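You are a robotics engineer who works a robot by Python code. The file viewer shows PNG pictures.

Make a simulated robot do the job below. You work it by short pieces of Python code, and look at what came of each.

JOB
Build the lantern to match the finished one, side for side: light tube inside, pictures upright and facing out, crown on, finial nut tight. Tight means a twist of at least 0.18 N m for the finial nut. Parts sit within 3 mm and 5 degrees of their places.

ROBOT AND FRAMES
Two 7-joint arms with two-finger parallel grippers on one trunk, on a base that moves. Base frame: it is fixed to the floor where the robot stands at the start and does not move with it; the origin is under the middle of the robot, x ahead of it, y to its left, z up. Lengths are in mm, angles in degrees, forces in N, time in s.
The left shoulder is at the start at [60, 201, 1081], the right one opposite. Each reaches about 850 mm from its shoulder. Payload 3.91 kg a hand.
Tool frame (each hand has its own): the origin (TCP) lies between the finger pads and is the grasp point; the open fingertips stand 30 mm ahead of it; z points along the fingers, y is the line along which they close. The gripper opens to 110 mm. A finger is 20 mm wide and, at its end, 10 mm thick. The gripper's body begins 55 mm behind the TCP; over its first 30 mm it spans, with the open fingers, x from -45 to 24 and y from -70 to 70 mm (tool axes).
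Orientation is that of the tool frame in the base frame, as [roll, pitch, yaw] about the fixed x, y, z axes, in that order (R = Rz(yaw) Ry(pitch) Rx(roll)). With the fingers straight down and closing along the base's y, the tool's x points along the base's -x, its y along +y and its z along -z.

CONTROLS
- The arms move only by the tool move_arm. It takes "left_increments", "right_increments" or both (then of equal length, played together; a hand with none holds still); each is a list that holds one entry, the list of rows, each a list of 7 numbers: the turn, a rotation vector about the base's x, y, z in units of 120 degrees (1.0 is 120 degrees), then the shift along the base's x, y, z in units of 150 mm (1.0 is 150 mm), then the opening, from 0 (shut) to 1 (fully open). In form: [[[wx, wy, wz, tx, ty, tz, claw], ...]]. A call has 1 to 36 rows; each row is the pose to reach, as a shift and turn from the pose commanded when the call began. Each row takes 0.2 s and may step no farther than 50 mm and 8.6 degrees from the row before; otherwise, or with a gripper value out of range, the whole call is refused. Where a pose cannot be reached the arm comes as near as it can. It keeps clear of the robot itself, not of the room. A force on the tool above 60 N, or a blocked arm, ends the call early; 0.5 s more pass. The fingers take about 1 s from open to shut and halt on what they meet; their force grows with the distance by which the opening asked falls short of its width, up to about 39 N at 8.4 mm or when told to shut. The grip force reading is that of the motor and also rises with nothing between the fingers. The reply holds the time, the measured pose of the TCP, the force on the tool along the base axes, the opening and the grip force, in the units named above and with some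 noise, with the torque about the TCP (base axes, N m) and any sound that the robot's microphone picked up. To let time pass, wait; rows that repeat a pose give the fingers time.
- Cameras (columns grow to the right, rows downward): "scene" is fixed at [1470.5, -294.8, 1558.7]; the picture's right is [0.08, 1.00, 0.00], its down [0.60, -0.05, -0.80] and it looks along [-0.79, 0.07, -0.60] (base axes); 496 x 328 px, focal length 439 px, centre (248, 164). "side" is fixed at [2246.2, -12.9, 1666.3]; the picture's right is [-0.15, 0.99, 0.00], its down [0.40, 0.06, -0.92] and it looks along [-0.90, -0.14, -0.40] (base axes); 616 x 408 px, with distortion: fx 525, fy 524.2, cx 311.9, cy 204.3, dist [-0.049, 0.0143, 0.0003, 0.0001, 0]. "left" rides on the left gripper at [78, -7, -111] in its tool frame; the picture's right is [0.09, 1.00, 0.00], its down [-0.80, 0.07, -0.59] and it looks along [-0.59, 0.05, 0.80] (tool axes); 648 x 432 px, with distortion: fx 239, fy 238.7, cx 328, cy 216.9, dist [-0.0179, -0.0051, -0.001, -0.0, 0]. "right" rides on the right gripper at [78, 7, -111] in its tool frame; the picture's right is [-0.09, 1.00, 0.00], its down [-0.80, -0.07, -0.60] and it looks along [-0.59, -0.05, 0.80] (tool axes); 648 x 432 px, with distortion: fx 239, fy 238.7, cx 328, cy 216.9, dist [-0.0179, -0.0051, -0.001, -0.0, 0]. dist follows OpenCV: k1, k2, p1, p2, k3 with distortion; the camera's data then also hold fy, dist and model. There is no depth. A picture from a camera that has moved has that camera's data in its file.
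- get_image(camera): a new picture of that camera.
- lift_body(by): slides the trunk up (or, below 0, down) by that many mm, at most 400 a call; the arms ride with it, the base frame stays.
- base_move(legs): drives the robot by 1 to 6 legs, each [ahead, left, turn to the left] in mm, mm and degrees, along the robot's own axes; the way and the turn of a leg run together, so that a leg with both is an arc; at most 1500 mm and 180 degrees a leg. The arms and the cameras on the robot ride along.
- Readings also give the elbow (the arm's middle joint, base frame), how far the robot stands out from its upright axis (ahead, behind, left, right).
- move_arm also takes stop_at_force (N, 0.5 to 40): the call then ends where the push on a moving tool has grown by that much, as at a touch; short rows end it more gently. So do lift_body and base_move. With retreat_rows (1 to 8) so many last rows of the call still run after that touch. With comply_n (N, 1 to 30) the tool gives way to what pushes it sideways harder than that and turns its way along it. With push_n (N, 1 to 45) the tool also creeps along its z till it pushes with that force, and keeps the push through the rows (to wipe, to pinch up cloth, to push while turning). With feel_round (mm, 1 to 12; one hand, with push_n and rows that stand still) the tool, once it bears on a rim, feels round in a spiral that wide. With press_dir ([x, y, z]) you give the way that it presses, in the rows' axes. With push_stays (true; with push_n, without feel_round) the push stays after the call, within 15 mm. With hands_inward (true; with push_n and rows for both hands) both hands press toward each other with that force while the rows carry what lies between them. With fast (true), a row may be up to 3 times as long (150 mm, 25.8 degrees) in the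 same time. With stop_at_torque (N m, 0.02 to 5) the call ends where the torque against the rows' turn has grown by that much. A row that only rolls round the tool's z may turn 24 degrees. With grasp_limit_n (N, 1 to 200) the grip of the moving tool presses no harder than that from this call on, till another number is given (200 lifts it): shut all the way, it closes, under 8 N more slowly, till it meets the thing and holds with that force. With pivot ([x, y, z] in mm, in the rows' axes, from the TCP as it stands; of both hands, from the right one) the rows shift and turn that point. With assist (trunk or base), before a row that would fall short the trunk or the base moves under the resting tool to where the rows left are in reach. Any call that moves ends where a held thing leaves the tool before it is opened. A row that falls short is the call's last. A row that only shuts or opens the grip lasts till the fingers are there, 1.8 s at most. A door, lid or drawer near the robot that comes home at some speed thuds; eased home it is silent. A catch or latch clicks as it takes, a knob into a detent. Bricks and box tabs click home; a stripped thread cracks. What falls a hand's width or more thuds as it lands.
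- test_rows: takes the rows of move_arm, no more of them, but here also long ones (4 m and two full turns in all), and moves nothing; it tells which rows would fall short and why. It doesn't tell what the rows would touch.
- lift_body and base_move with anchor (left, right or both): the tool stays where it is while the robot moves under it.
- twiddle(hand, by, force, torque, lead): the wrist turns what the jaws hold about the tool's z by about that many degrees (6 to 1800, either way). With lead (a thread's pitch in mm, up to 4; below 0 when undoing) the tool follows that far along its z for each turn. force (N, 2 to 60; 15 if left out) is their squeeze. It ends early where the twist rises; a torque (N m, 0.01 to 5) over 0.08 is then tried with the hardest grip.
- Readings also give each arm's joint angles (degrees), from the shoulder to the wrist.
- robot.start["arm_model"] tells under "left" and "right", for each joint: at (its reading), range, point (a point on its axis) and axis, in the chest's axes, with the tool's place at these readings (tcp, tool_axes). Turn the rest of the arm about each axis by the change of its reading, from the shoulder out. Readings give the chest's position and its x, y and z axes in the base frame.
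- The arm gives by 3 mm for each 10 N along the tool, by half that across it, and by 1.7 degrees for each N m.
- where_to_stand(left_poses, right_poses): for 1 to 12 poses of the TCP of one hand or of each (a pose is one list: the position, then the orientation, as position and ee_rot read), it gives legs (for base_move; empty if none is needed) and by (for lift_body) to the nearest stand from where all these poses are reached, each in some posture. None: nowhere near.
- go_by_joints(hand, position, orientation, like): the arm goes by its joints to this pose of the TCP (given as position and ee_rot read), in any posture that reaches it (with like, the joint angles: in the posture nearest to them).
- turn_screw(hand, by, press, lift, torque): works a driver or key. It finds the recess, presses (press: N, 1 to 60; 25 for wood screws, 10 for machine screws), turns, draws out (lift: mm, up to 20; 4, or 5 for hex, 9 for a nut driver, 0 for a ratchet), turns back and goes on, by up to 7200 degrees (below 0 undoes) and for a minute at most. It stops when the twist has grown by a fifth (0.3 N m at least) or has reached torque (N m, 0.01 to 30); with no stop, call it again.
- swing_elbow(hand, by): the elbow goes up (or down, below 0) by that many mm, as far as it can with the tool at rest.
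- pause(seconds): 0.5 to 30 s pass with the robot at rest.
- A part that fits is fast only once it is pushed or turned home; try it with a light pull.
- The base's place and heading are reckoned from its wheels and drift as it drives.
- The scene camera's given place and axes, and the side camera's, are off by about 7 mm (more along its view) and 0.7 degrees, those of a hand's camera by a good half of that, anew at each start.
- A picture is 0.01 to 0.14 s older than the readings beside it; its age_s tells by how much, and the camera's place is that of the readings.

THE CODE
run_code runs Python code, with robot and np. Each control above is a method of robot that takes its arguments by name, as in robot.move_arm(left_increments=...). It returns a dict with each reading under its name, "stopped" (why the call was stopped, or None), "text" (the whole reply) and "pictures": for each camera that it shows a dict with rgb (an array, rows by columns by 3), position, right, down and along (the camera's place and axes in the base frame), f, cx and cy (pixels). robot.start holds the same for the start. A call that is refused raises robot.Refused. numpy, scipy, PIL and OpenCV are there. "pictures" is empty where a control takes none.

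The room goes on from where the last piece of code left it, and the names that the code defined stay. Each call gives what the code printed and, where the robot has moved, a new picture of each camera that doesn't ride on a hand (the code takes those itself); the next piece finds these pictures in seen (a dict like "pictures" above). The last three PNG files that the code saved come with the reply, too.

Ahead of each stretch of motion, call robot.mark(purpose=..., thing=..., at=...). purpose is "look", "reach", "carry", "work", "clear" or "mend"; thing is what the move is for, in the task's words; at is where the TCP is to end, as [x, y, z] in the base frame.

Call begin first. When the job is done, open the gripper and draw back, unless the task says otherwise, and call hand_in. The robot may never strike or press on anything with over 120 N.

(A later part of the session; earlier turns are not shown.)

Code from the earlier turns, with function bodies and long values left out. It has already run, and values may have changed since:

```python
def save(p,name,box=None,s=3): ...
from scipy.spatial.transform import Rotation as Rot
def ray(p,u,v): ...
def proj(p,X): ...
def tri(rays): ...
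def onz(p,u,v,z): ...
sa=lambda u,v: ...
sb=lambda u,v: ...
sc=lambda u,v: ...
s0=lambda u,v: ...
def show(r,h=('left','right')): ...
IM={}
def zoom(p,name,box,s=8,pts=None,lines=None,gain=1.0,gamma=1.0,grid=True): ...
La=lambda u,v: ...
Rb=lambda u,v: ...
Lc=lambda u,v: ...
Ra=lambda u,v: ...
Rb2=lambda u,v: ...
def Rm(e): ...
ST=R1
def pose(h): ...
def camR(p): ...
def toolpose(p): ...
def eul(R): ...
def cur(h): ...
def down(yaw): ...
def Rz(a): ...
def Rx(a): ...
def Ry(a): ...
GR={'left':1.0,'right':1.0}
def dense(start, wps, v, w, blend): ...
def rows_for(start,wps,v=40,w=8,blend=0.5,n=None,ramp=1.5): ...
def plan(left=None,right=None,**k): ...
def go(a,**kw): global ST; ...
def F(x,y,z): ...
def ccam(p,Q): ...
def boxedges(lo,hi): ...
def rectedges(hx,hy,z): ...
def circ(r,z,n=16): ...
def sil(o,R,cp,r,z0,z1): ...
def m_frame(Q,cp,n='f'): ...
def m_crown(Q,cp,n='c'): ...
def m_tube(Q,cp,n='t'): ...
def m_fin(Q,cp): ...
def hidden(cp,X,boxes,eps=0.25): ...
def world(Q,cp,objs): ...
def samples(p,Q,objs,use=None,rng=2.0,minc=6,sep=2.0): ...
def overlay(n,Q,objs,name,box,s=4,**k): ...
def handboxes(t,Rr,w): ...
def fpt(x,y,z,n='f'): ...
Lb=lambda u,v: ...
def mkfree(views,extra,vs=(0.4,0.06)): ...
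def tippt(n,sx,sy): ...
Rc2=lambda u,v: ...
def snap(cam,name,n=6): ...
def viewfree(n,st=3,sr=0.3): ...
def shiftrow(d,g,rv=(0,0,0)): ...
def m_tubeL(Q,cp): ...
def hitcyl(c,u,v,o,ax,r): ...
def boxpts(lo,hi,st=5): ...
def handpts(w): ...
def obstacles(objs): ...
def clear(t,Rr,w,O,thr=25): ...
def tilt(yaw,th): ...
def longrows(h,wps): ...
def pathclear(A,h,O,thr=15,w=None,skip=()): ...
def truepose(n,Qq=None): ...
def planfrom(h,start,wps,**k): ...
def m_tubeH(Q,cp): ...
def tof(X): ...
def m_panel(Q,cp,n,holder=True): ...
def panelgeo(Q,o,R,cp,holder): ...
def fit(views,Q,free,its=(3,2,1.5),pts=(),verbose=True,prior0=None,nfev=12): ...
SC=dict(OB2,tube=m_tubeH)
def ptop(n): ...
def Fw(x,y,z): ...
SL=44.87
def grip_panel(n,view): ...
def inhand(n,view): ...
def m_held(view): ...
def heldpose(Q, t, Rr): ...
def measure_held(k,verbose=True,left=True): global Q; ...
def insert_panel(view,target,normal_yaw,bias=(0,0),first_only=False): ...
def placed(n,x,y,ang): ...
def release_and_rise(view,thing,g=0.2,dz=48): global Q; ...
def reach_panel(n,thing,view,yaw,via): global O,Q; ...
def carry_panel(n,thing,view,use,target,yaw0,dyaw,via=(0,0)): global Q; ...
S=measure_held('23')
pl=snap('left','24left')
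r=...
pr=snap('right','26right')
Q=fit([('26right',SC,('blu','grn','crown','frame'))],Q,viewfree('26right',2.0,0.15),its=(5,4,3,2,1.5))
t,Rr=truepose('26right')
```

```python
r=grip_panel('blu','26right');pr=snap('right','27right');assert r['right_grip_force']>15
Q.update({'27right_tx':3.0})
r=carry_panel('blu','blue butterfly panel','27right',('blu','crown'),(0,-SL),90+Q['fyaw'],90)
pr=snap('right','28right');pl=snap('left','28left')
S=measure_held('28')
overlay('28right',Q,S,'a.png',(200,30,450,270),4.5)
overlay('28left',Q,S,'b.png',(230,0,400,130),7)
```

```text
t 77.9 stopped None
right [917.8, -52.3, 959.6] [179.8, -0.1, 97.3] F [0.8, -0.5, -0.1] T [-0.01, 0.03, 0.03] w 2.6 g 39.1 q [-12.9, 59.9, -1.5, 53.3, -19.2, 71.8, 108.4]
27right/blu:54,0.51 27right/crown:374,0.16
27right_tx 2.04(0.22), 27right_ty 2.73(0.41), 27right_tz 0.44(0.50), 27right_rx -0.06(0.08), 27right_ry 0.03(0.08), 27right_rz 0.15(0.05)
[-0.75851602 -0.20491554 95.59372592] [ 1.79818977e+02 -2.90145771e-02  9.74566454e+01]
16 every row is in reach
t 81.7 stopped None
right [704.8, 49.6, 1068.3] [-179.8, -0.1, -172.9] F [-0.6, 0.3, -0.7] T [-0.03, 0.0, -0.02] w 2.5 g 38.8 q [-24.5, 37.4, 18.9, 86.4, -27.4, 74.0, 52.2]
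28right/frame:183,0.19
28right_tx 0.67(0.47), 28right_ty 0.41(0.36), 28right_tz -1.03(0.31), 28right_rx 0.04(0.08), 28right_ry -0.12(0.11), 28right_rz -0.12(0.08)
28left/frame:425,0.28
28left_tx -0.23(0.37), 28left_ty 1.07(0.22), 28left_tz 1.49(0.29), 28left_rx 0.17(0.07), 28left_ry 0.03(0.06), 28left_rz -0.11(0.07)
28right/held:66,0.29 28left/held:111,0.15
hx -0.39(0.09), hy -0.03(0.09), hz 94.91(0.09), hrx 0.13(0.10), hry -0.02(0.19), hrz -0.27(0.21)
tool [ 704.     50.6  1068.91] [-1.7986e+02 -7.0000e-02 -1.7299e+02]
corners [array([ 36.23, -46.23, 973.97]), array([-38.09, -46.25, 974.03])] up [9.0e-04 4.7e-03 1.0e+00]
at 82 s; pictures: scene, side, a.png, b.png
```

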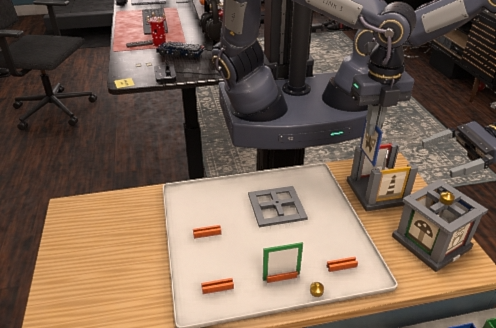

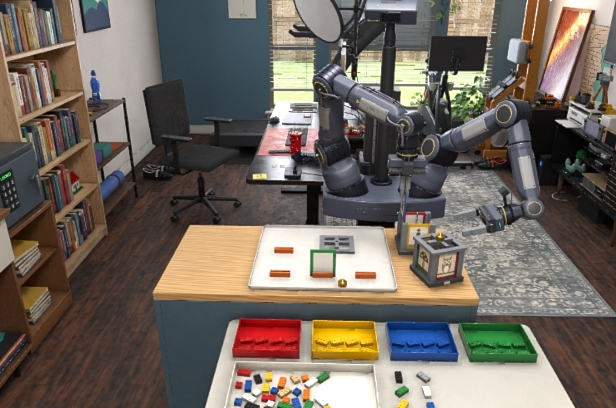

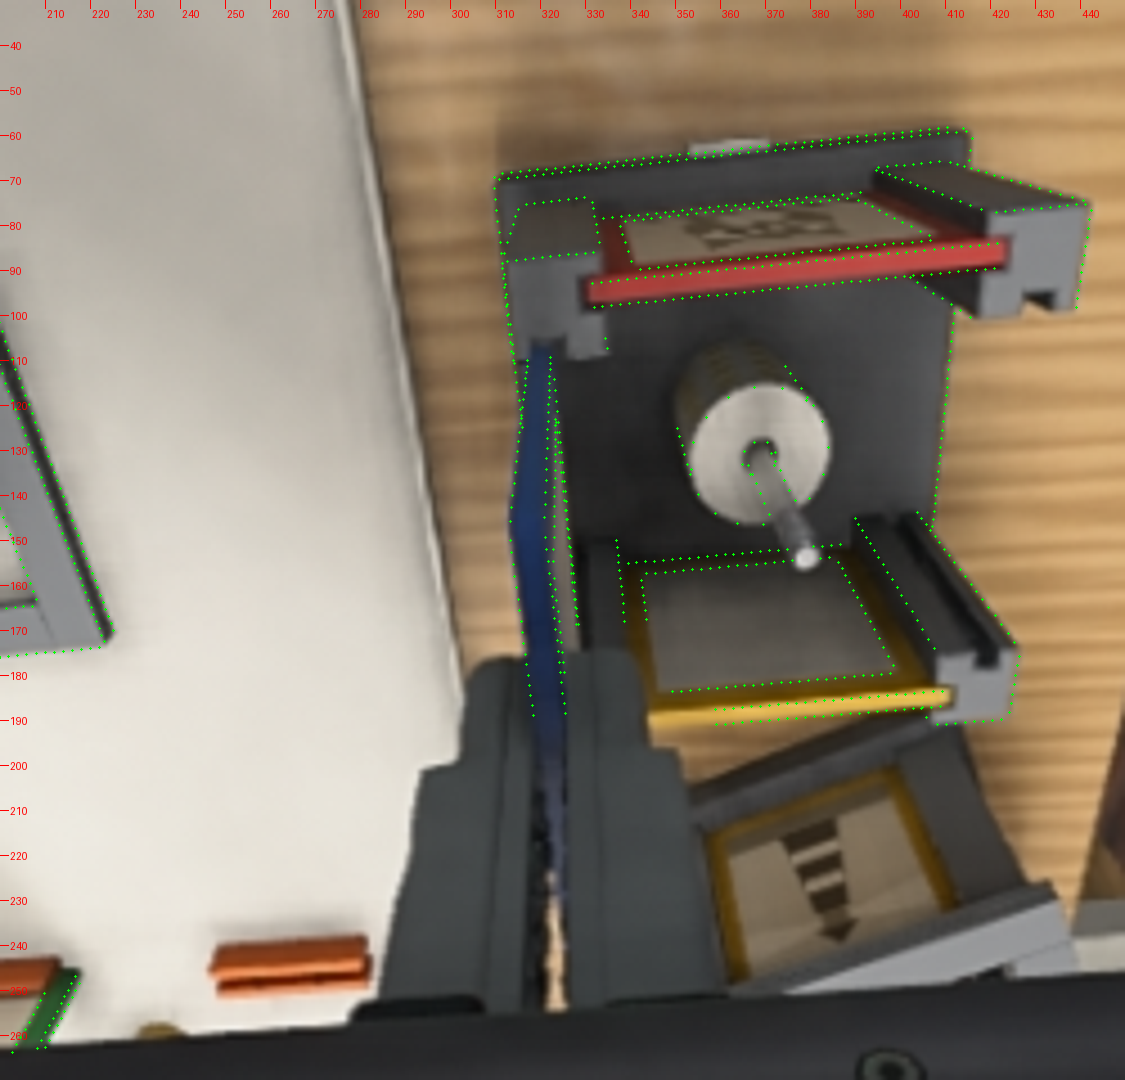

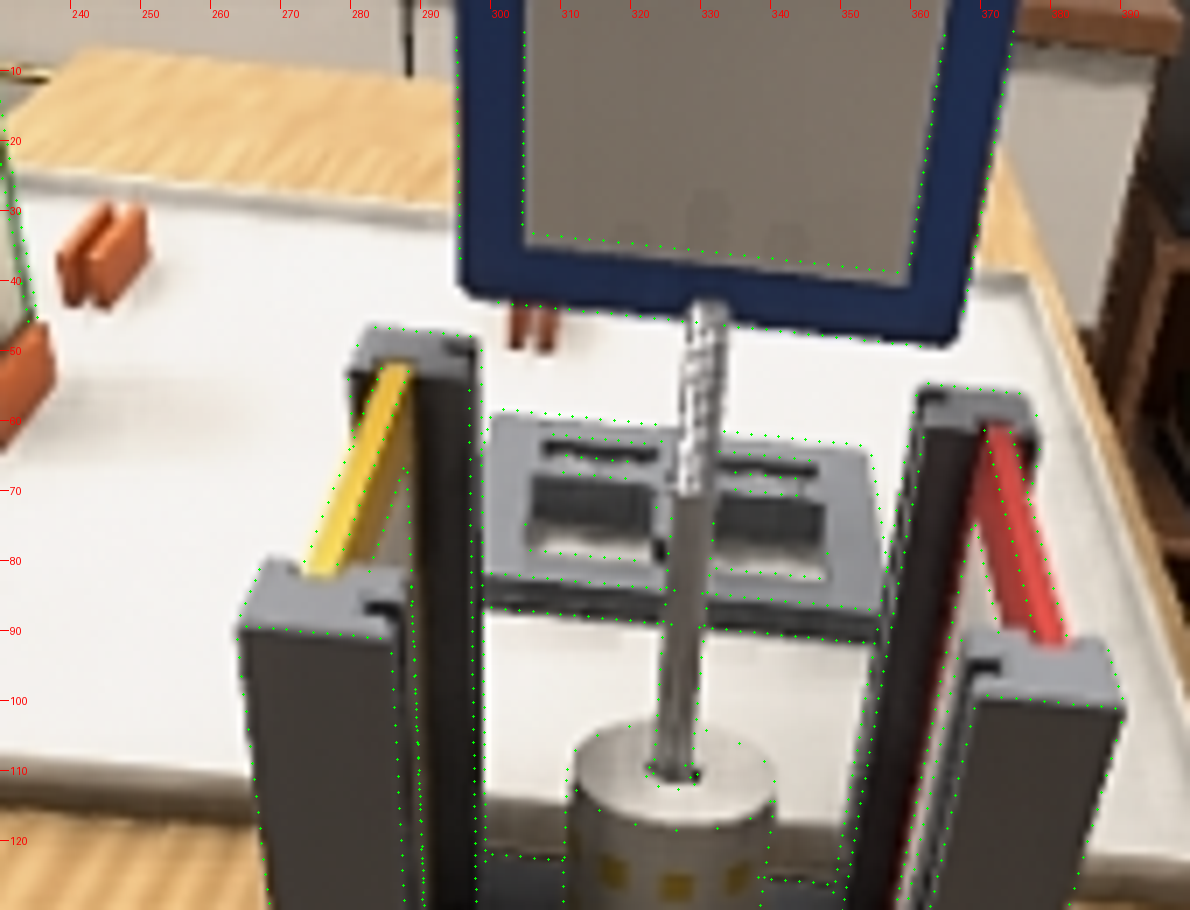

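```python
Q['pb0']=7.6
r=insert_panel('28right',(0,-SL),270,bias=(0.1,0))
pr=snap('right','29right');pl=snap('left','29left')
zoom(pr,'a.png',(100,0,550,290),3);zoom(pl,'b.png',(240,0,420,200),5)
```

```text
corr [0.82 1.04] [ 0.28 -0.02 -0.02] expect z 971.5
t 86.9 stopped stopped in row 15 (right hand): the force on the tool changed by as much as was asked; the commanded pose now lies on the row's line, as far along as the tool got
right [704.7, 50.0, 973.4] [179.7, -0.3, -173.1] F [0.0, -0.8, -0.3] T [0.01, 0.01, 0.02] w 2.5 g 38.9 q [-23.2, 44.4, 15.0, 93.9, -31.2, 59.0, 55.2]
at 87 s; pictures: scene, side, a.png, b.png
```

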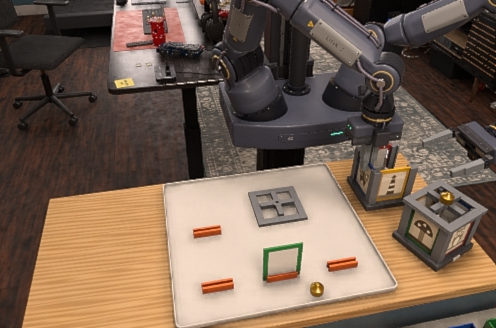

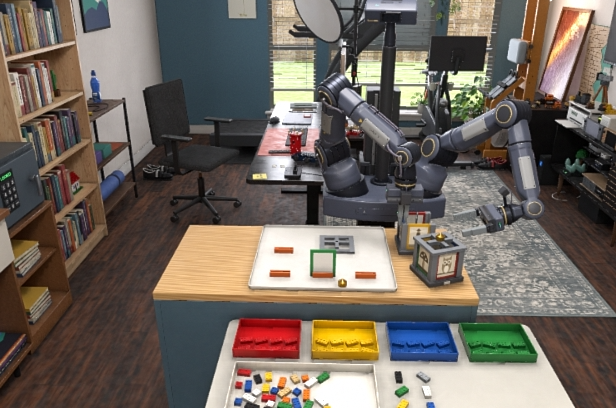

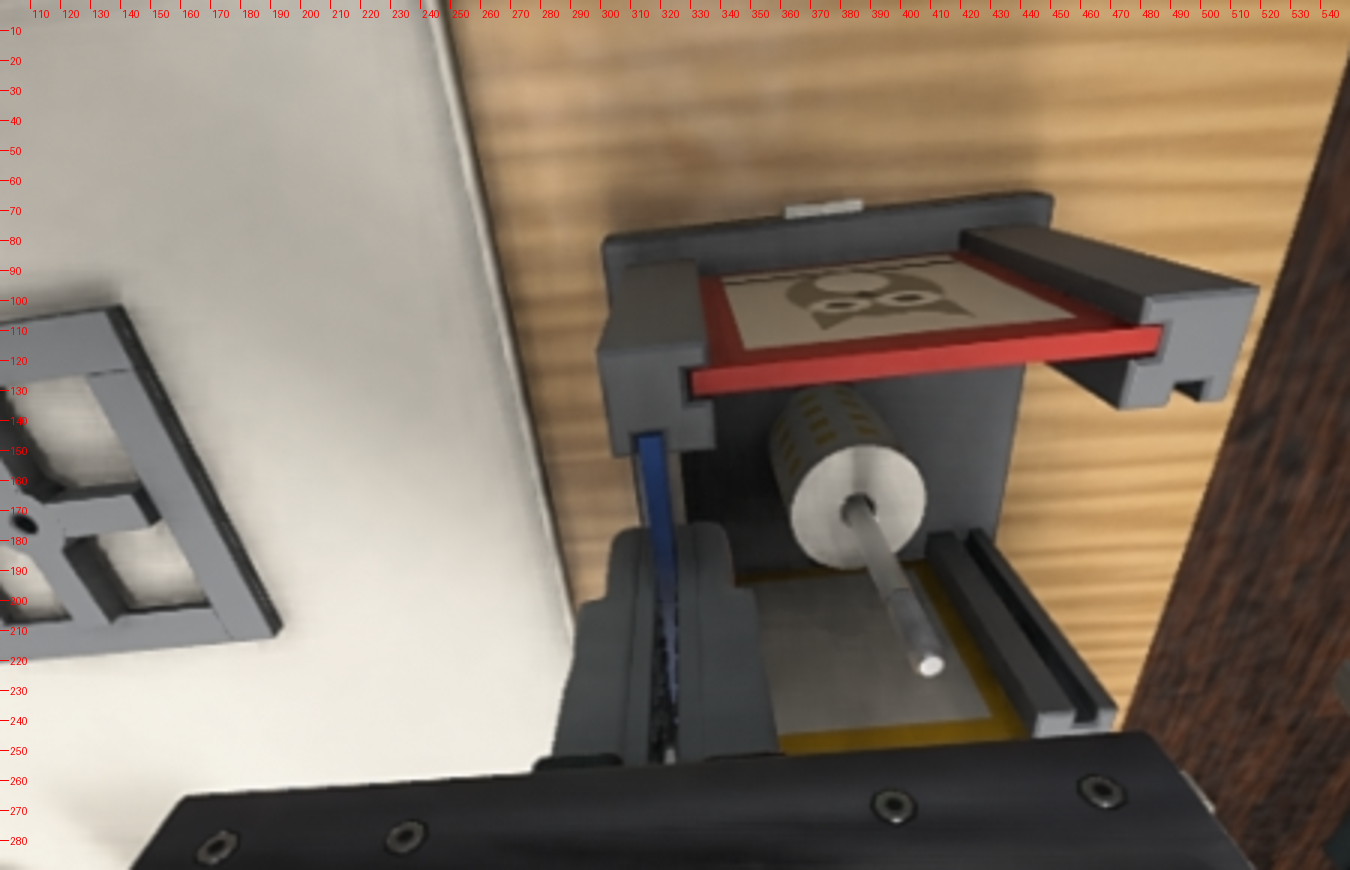

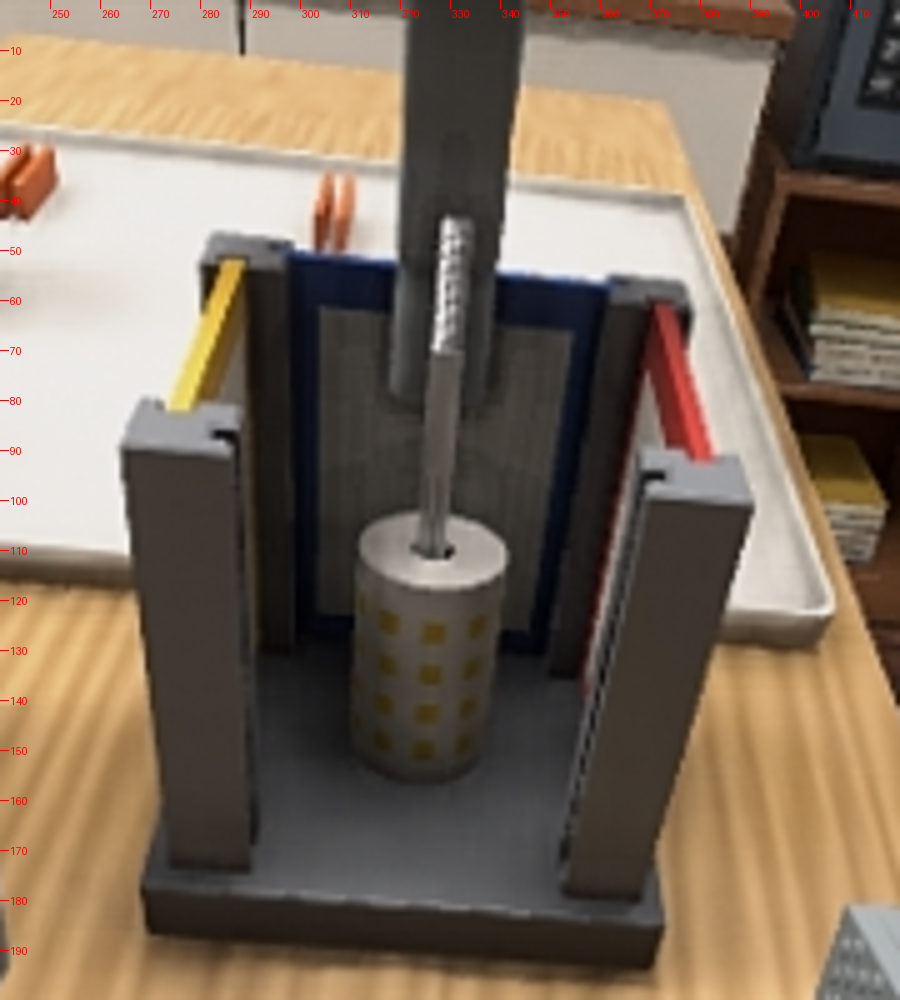

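```python
placed('blu',0,-SL,90)
release_and_rise('29right','blue butterfly panel')
pr=snap('right','30right')
r=reach_panel('grn','green mushroom panel','30right',277.3,lambda t,G:[(t+[20,-30,16],down(197),0.22),(G+[-12,14,72],down(277.3),0.22)])
pr=snap('right','31right')
Q=fit([('31right',SC,('grn','crown'))],Q,viewfree('31right',2.0,0.15),its=(5,4,3,2,1.5))
t,Rr=truepose('31right');print(t,eul(Rr),Rr.T@(ptop('grn')-t))
overlay('30right',Q,SC,'a.png',(230,30,500,270),4)
overlay('31right',Q,SC,'b.png',(0,0,648,290),2.2)
```

```text
t 88.8 stopped None
right [704.1, 50.1, 1020.9] [179.7, -0.3, -173.1] F [0.6, 0.7, -1.0] T [0.01, 0.01, 0.0] w 22.0 g 0.0 q [-24.2, 40.3, 16.4, 90.8, -28.5, 66.0, 53.3]
30right/frame:276,0.15
30right_tx 0.11(0.30), 30right_ty 0.71(0.22), 30right_tz -0.92(0.18), 30right_rx 0.07(0.06), 30right_ry -0.05(0.08), 30right_rz -0.05(0.05)
{'tip-grn': (10.0, 13), 'fing-grn': (10.0, 14)} every row is in reach
t 92.2 stopped None
right [933.3, -174.5, 957.9] [179.9, 0.3, -82.7] F [0.0, 0.2, 0.3] T [-0.02, -0.01, -0.07] w 24.0 g 0.1 q [11.5, 57.1, 27.4, 55.9, -43.9, 76.9, -73.0]
31right/crown:544,0.17 31right/grn:88,0.34
31right_tx -0.06(0.16), 31right_ty -0.65(0.28), 31right_tz -0.42(0.31), 31right_rx 0.17(0.06), 31right_ry 0.18(0.06), 31right_rz 0.03(0.04)
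[ 933.69483013 -175.02379339  957.65424793] [179.80788297   0.33371456 -82.70093276] [-2.04806223  0.90359616  3.75409587]
at 92 s; pictures: scene, side, a.png, b.png
```

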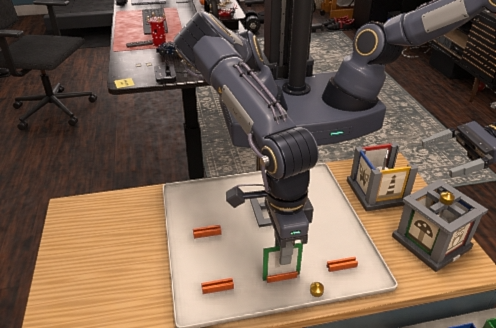

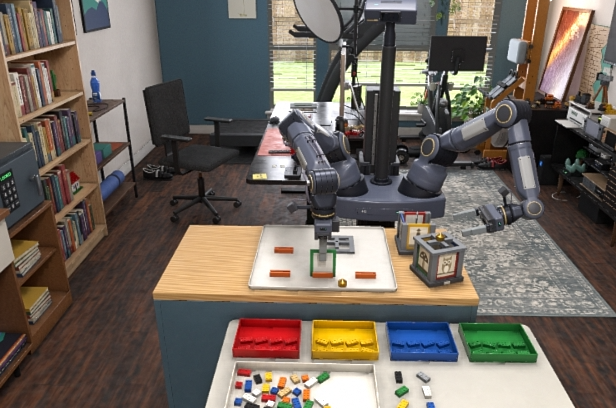

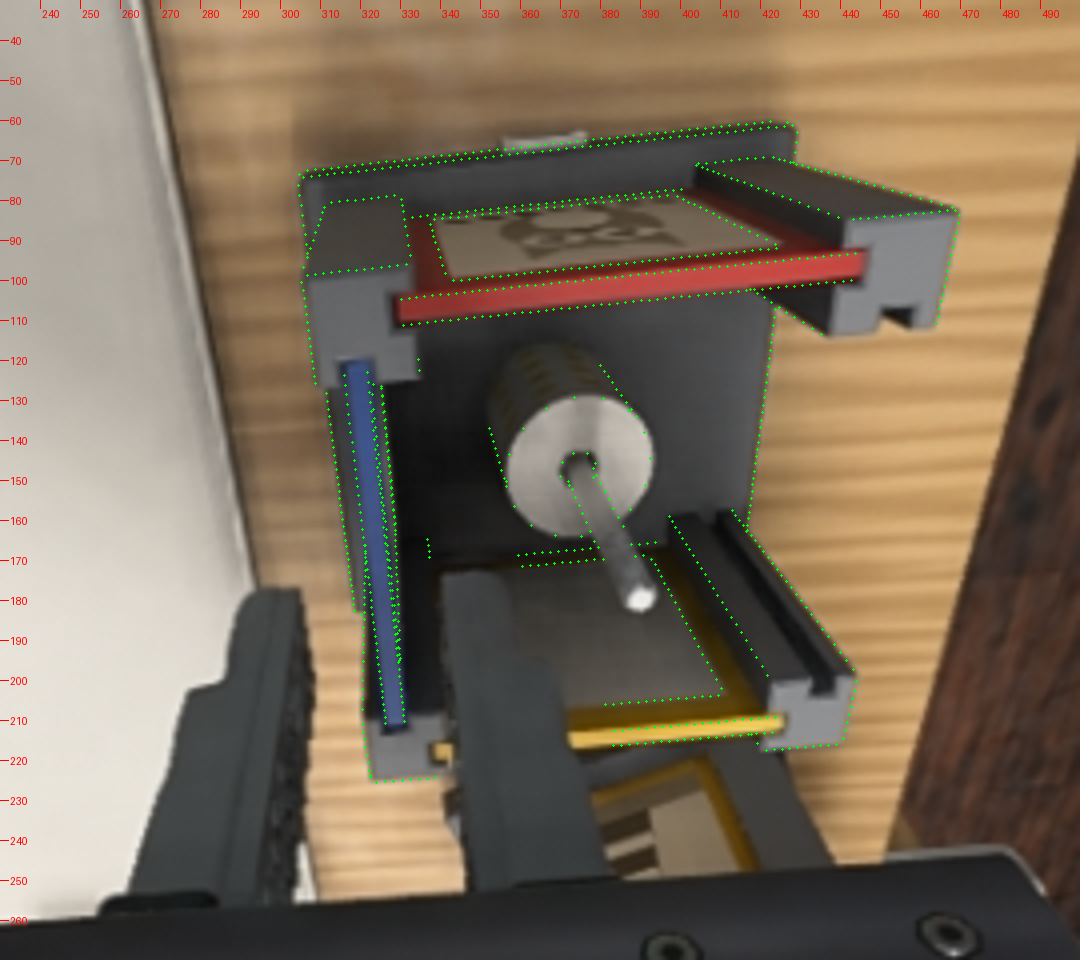

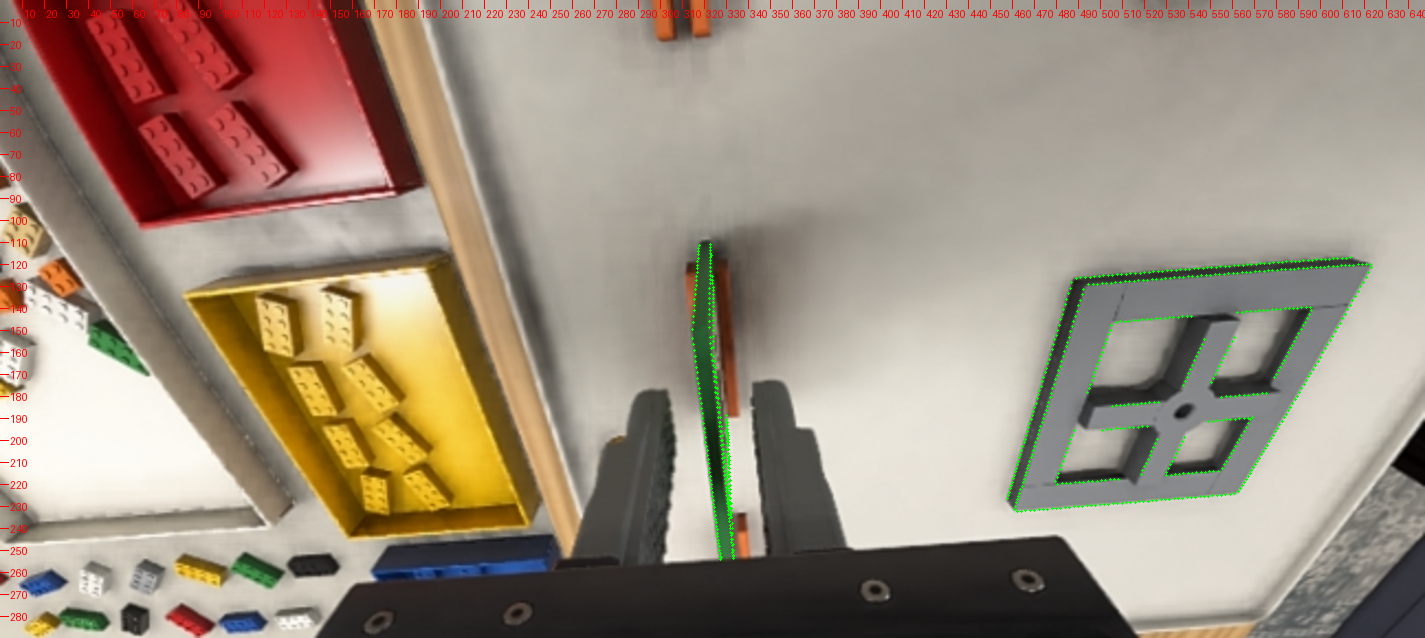

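```python
def grip_panel(n,view):
    t,Rr=truepose(view);e=Rr.T@(ptop(n)-t);d=Rr@np.array([e[0],e[1],0])
    rv=Rot.from_matrix(down(np.round((eul(Rr)[2]-7.3)/90)*90+7.3)@Rr.T).as_rotvec(degrees=True)
    return go({'right_increments':[[shiftrow(d,GR['right'],rv),shiftrow(d,0,rv)]]})
r=grip_panel('grn','31right');pr=snap('right','32right');assert r['right_grip_force']>15
Q=fit([('32right',SC,('grn','crown'))],Q,viewfree('32right',2.0,0.15),its=(4,3,2,1.5))
e=inhand('grn','32right');t,Rr=truepose('32right');print(e,eul(Rr))
Q.update(hx=e[0],hy=-0.2,hz=e[2],hrx=0.,hry=0.,hrz=0.)
Rt=down(180+Q['fyaw']);H=Fw(0,SL,Q['zp']+6)-Rt@np.array([Q['hx'],Q['hy'],Q['hz']])
robot.mark(purpose='carry',thing='green mushroom panel',at=Fw(0,SL,Q['zb']+e[2]).round().tolist())
d=H-t;d[2]=0
A=planfrom('right',(t,Rr),[(t+[0,0,22],Rr,0),(t+[0,0,42],Rr,0),(t+d*0.2+[0,0,120],down(262),0),(t+d*0.5+[0,0,1100-t[2]],down(230),0),(H+[0,0,32],Rt,0),(H,Rt,0)],v=36,w=8.2,blend=0.3,ramp=2.5)
print((np.array(A['right_increments'][0])[:,3:6]*150+t).round())
tx=robot.test_rows(**A)['text'];assert tx.startswith('every row')
SC.pop('grn');r=go(A)
pr=snap('right','33right');pl=snap('left','33left')
S=measure_held('33')
overlay('33right',Q,S,'a.png',(200,30,450,270),4.5)
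overlay('33left',Q,S,'b.png',(230,0,420,130),6.5)
```

```text
t 93.0 stopped None
right [930.5, -172.3, 958.1] [179.7, -0.4, -82.7] F [-0.7, -1.6, -0.3] T [-0.02, -0.08, -0.03] w 2.5 g 39.3 q [11.0, 57.0, 27.1, 56.1, -44.2, 77.1, -72.4]
32right/crown:546,0.11 32right/grn:49,0.30
32right_tx -0.69(0.16), 32right_ty -1.07(0.29), 32right_tz -0.06(0.31), 32right_rx 0.12(0.06), 32right_ry 0.06(0.06), 32right_rz 0.02(0.04)
[ 0.29180288 -0.17503864 95.38037669] [179.8047481   -0.28027206 -82.70645072]
[[ 933. -172.  966.]
 [ 932. -172.  986.]
 [ 925. -163. 1013.]
 [ 911. -144. 1037.]
 [ 896. -125. 1061.]
 [ 881. -105. 1079.]
 [ 864.  -82. 1085.]
 [ 847.  -60. 1090.]
 [ 830.  -37. 1095.]
 [ 812.  -14. 1099.]
 [ 792.   12. 1100.]
 [ 772.   39. 1100.]
 [ 751.   66. 1100.]
 [ 731.   93. 1100.]
 [ 710.  120. 1100.]
 [ 695.  139. 1093.]
 [ 694.  141. 1075.]
 [ 694.  141. 1068.]]
t 97.0 stopped None
right [694.8, 142.5, 1066.5] [-179.7, -0.1, -172.5] F [0.0, 0.2, -0.4] T [0.03, -0.01, -0.02] w 2.4 g 38.6 q [-35.3, 48.6, 16.9, 72.3, -26.6, 77.9, 57.3]
33right/frame:175,0.17
33right_tx -0.22(0.48), 33right_ty 0.37(0.54), 33right_tz -0.54(0.28), 33right_rx -0.12(0.10), 33right_ry -0.04(0.11), 33right_rz 0.03(0.08)
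33left/frame:395,0.42
33left_tx -0.59(0.46), 33left_ty 1.52(0.35), 33left_tz 0.81(0.38), 33left_rx -0.02(0.11), 33left_ry -0.01(0.08), 33left_rz -0.03(0.11)
33right/held:48,0.29 33left/held:187,0.19
hx 0.65(0.10), hy -0.36(0.10), hz 94.21(0.10), hrx 0.26(0.14), hry -0.27(0.15), hrz -0.03(0.24)
tool [ 693.75  143.63 1067.71] [-1.7957e+02  4.0000e-02 -1.7248e+02]
corners [array([ 36.99,  46.72, 973.71]), array([-37.34,  46.35, 973.31])] up [-0.0054  0.0121  0.9999]
at 97 s; pictures: scene, side, a.png, b.png
```

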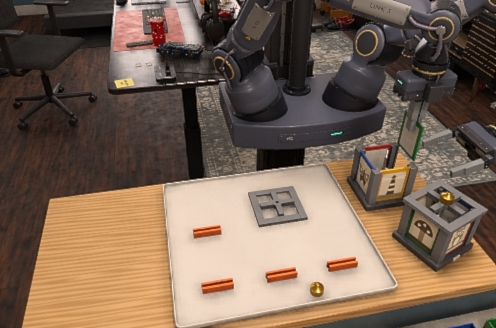

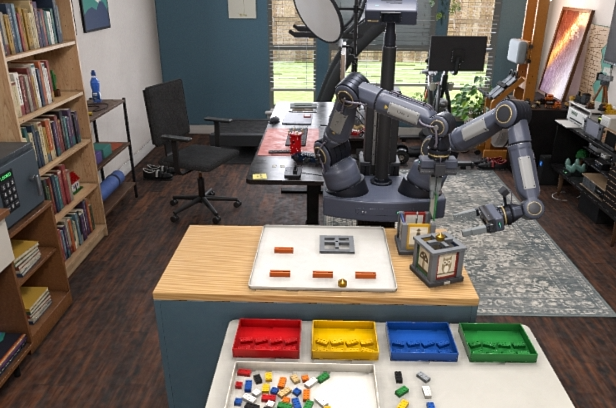

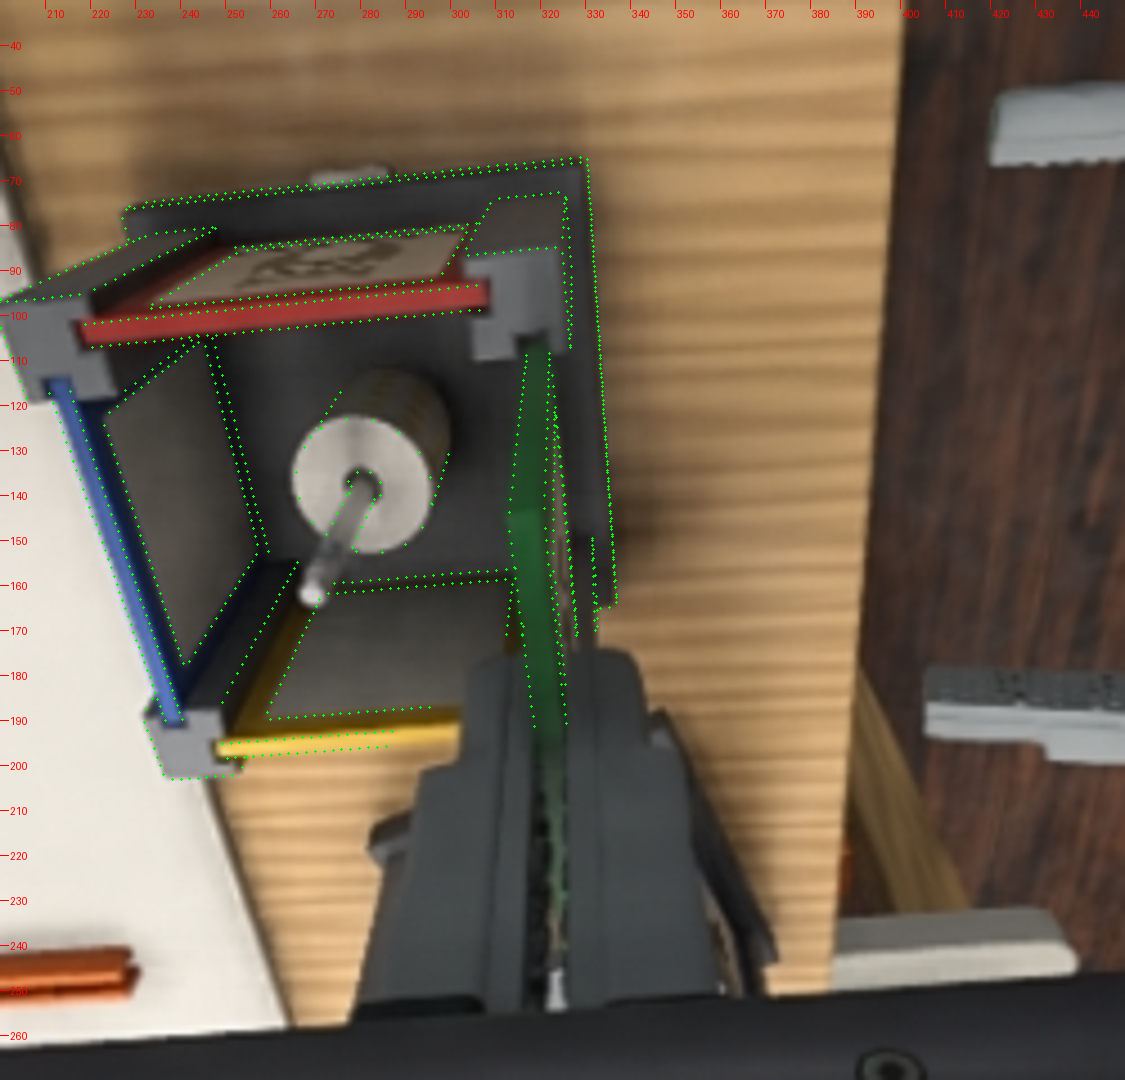

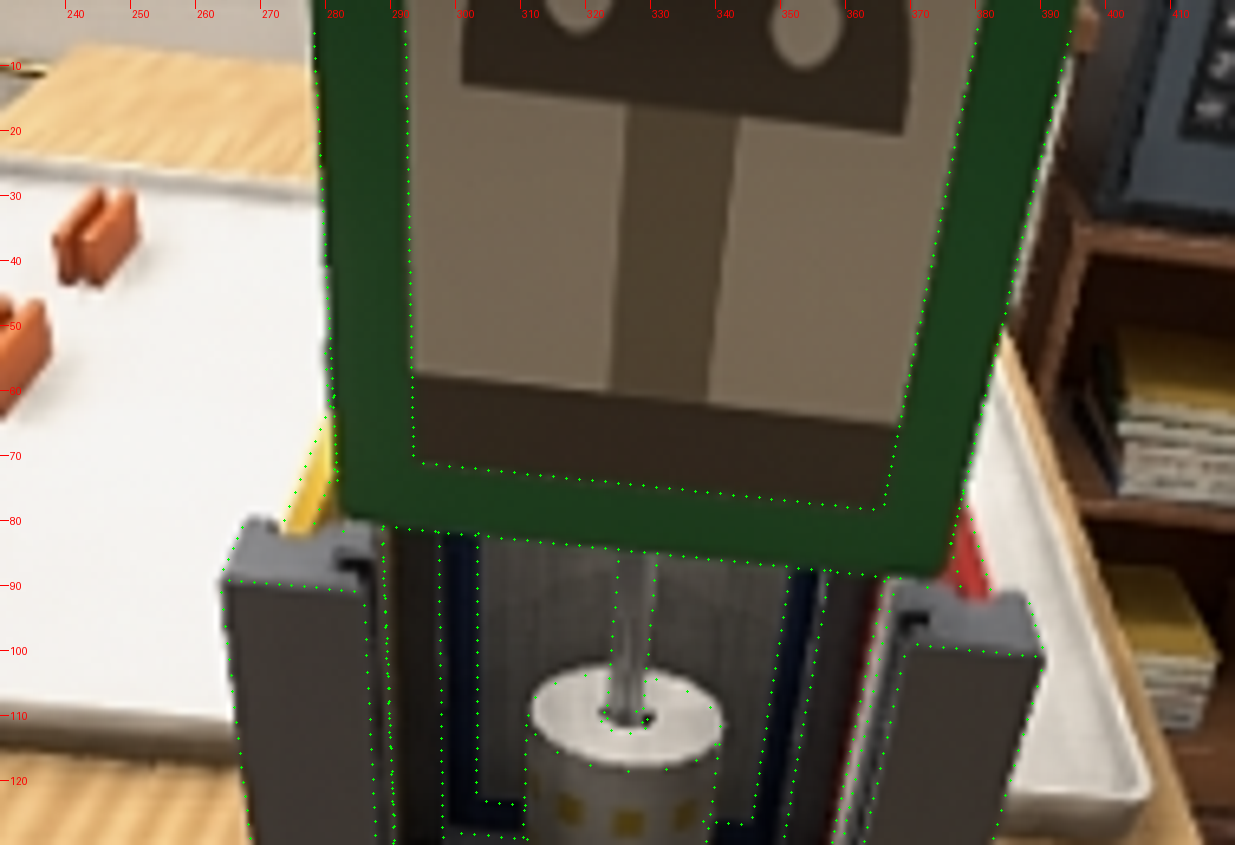

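```python
def insert_panel(view,target,bias=(0,0),k=0.55):
    t,Rr=truepose(view);o,R=heldpose(Q,t,Rr)
    yaw=np.degrees(np.arctan2(R[1,0],R[0,0]));yaw_t=Q['fyaw']+90*np.round((yaw-Q['fyaw'])/90)
    rv=Rot.from_matrix(Rz(yaw_t)@R.T).as_rotvec(degrees=True)*[k,k,1];dR=Rot.from_rotvec(rv,degrees=True).as_matrix()
    ot=Fw(target[0]+bias[0],target[1]+bias[1],0);off=dR@(t-o)
    zs=[o[2]-1,Q['zp']+2,Q['zp']-0.5,Q['zp']-3,Q['zp']-7,Q['zp']-14]+list(np.linspace(Q['zp']-24,Q['zb']+6,6))+[Q['zb']+2,Q['zb']-1,Q['zb']-4]
    rows=[shiftrow(ot+[0,0,z]+off-t,0,rv) for z in zs if z<o[2]]
    print('corr',(ot+off-t)[:2].round(2),rv.round(2),'expect z',round(ST['right_position'][2]-(o[2]-Q['zb']),1))
    return go({'right_increments':[rows]},stop_at_force=5,comply_n=1.5)
r=insert_panel('33right',(0,SL))
pr=snap('right','34right');pl=snap('left','34left')
zoom(pr,'a.png',(100,0,550,290),3);zoom(pl,'b.png',(240,0,420,200),5)
```

```text
corr [ 0.75 -2.22] [ 0.36  0.22 -0.28] expect z 970.2
t 102.2 stopped stopped in row 15 (right hand): the force on the tool changed by as much as was asked; the commanded pose now lies on the row's line, as far along as the tool got
right [694.1, 140.0, 972.5] [179.8, 0.0, -173.1] F [1.0, 0.3, 0.3] T [-0.02, 0.0, -0.01] w 2.4 g 38.9 q [-33.4, 54.1, 13.8, 80.8, -28.9, 63.5, 59.8]
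at 102 s; pictures: scene, side, a.png, b.png
```

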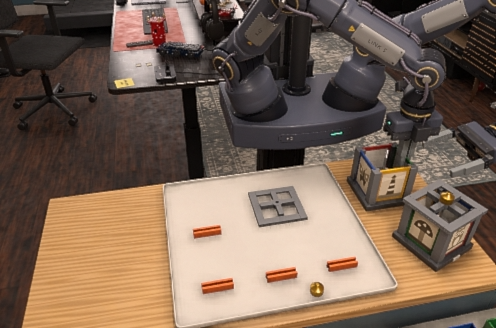

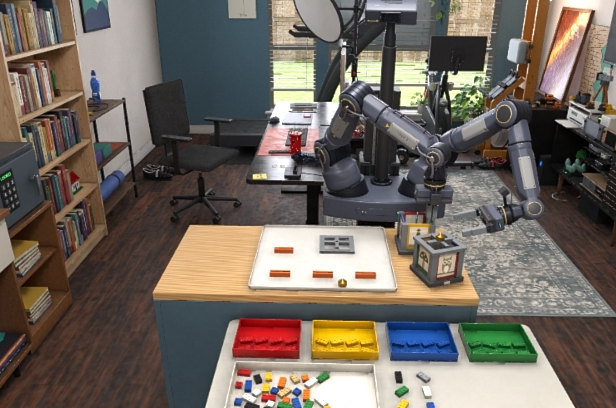

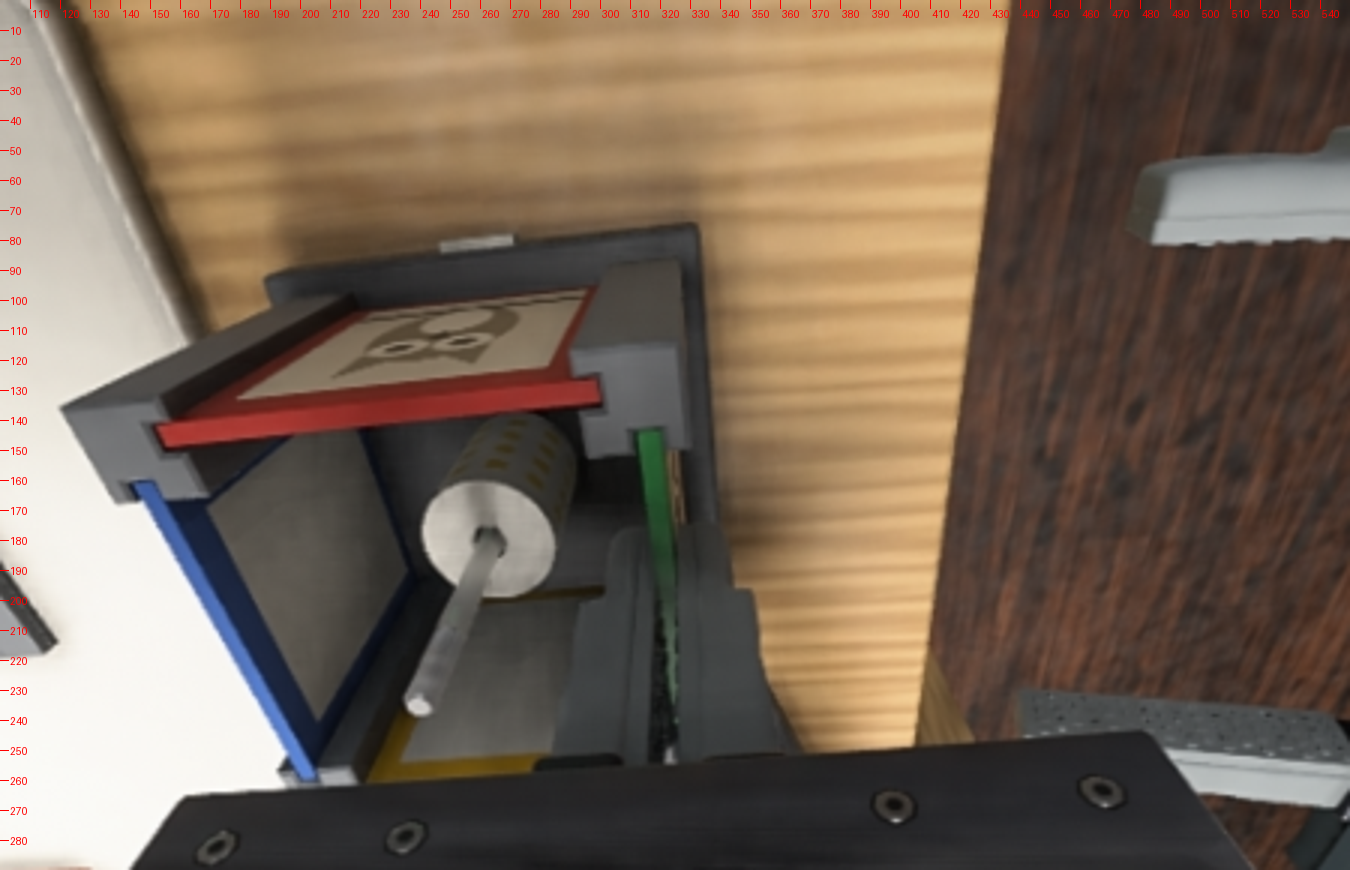

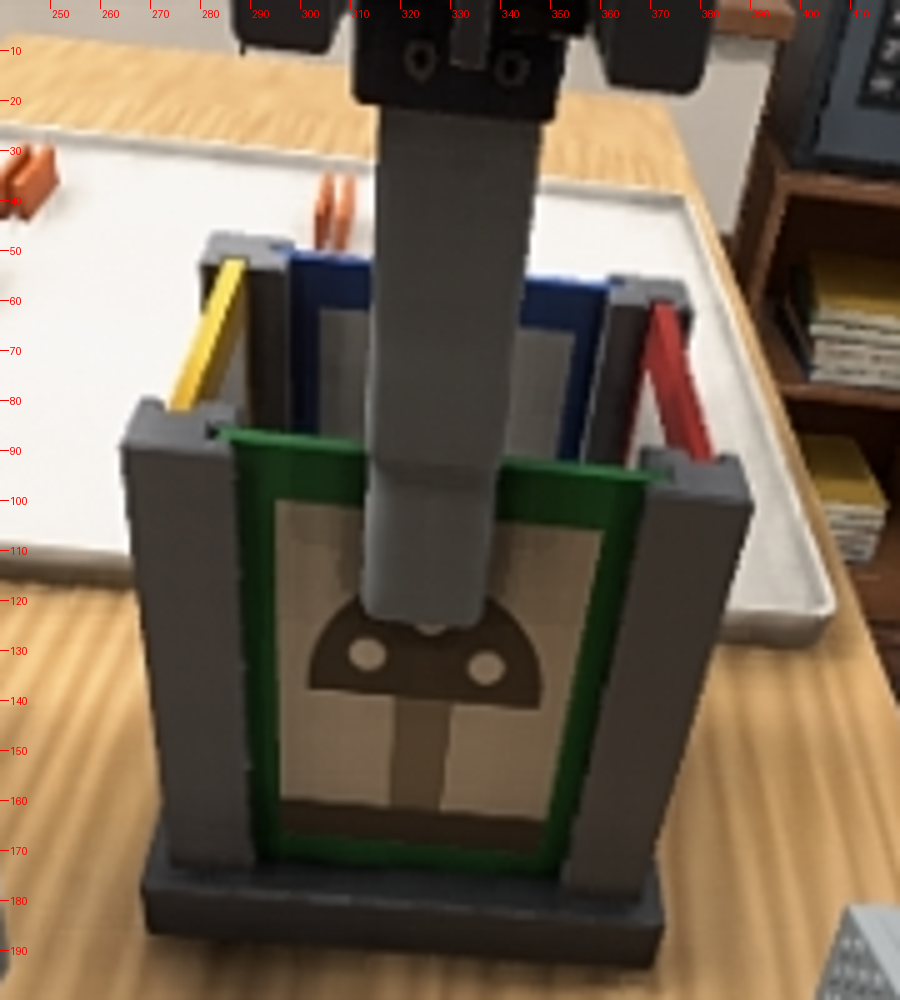

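```python
placed('grn',0,SL,-90)
def m_nut(Q,cp,n='n'):
    o=np.array([Q[n+'x'],Q[n+'y'],Q[n+'z']]);R=np.eye(3);r=Q['nr'];h=Q['nh']
    B=[((-r*.7,-r*.7,0),(r*.7,r*.7,h)),((-r*.92,-r*.38,0),(r*.92,r*.38,h)),((-r*.38,-r*.92,0),(r*.38,r*.92,h))]
    return o,R,B,circ(r,h)+circ(r,0)+sil(o,R,cp,r,0,h)+circ(Q['nr2'],Q['nh2'],8)
zoom(IM['2left'],'a.png',(0,5,210,130),6.5)
zoom(IM['10right'],'b.png',(55,55,135,125),14)
zoom(IM['2right'],'c.png',(480,120,648,285),7)
```

```text
at 102 s; pictures: a.png, b.png, c.png
```

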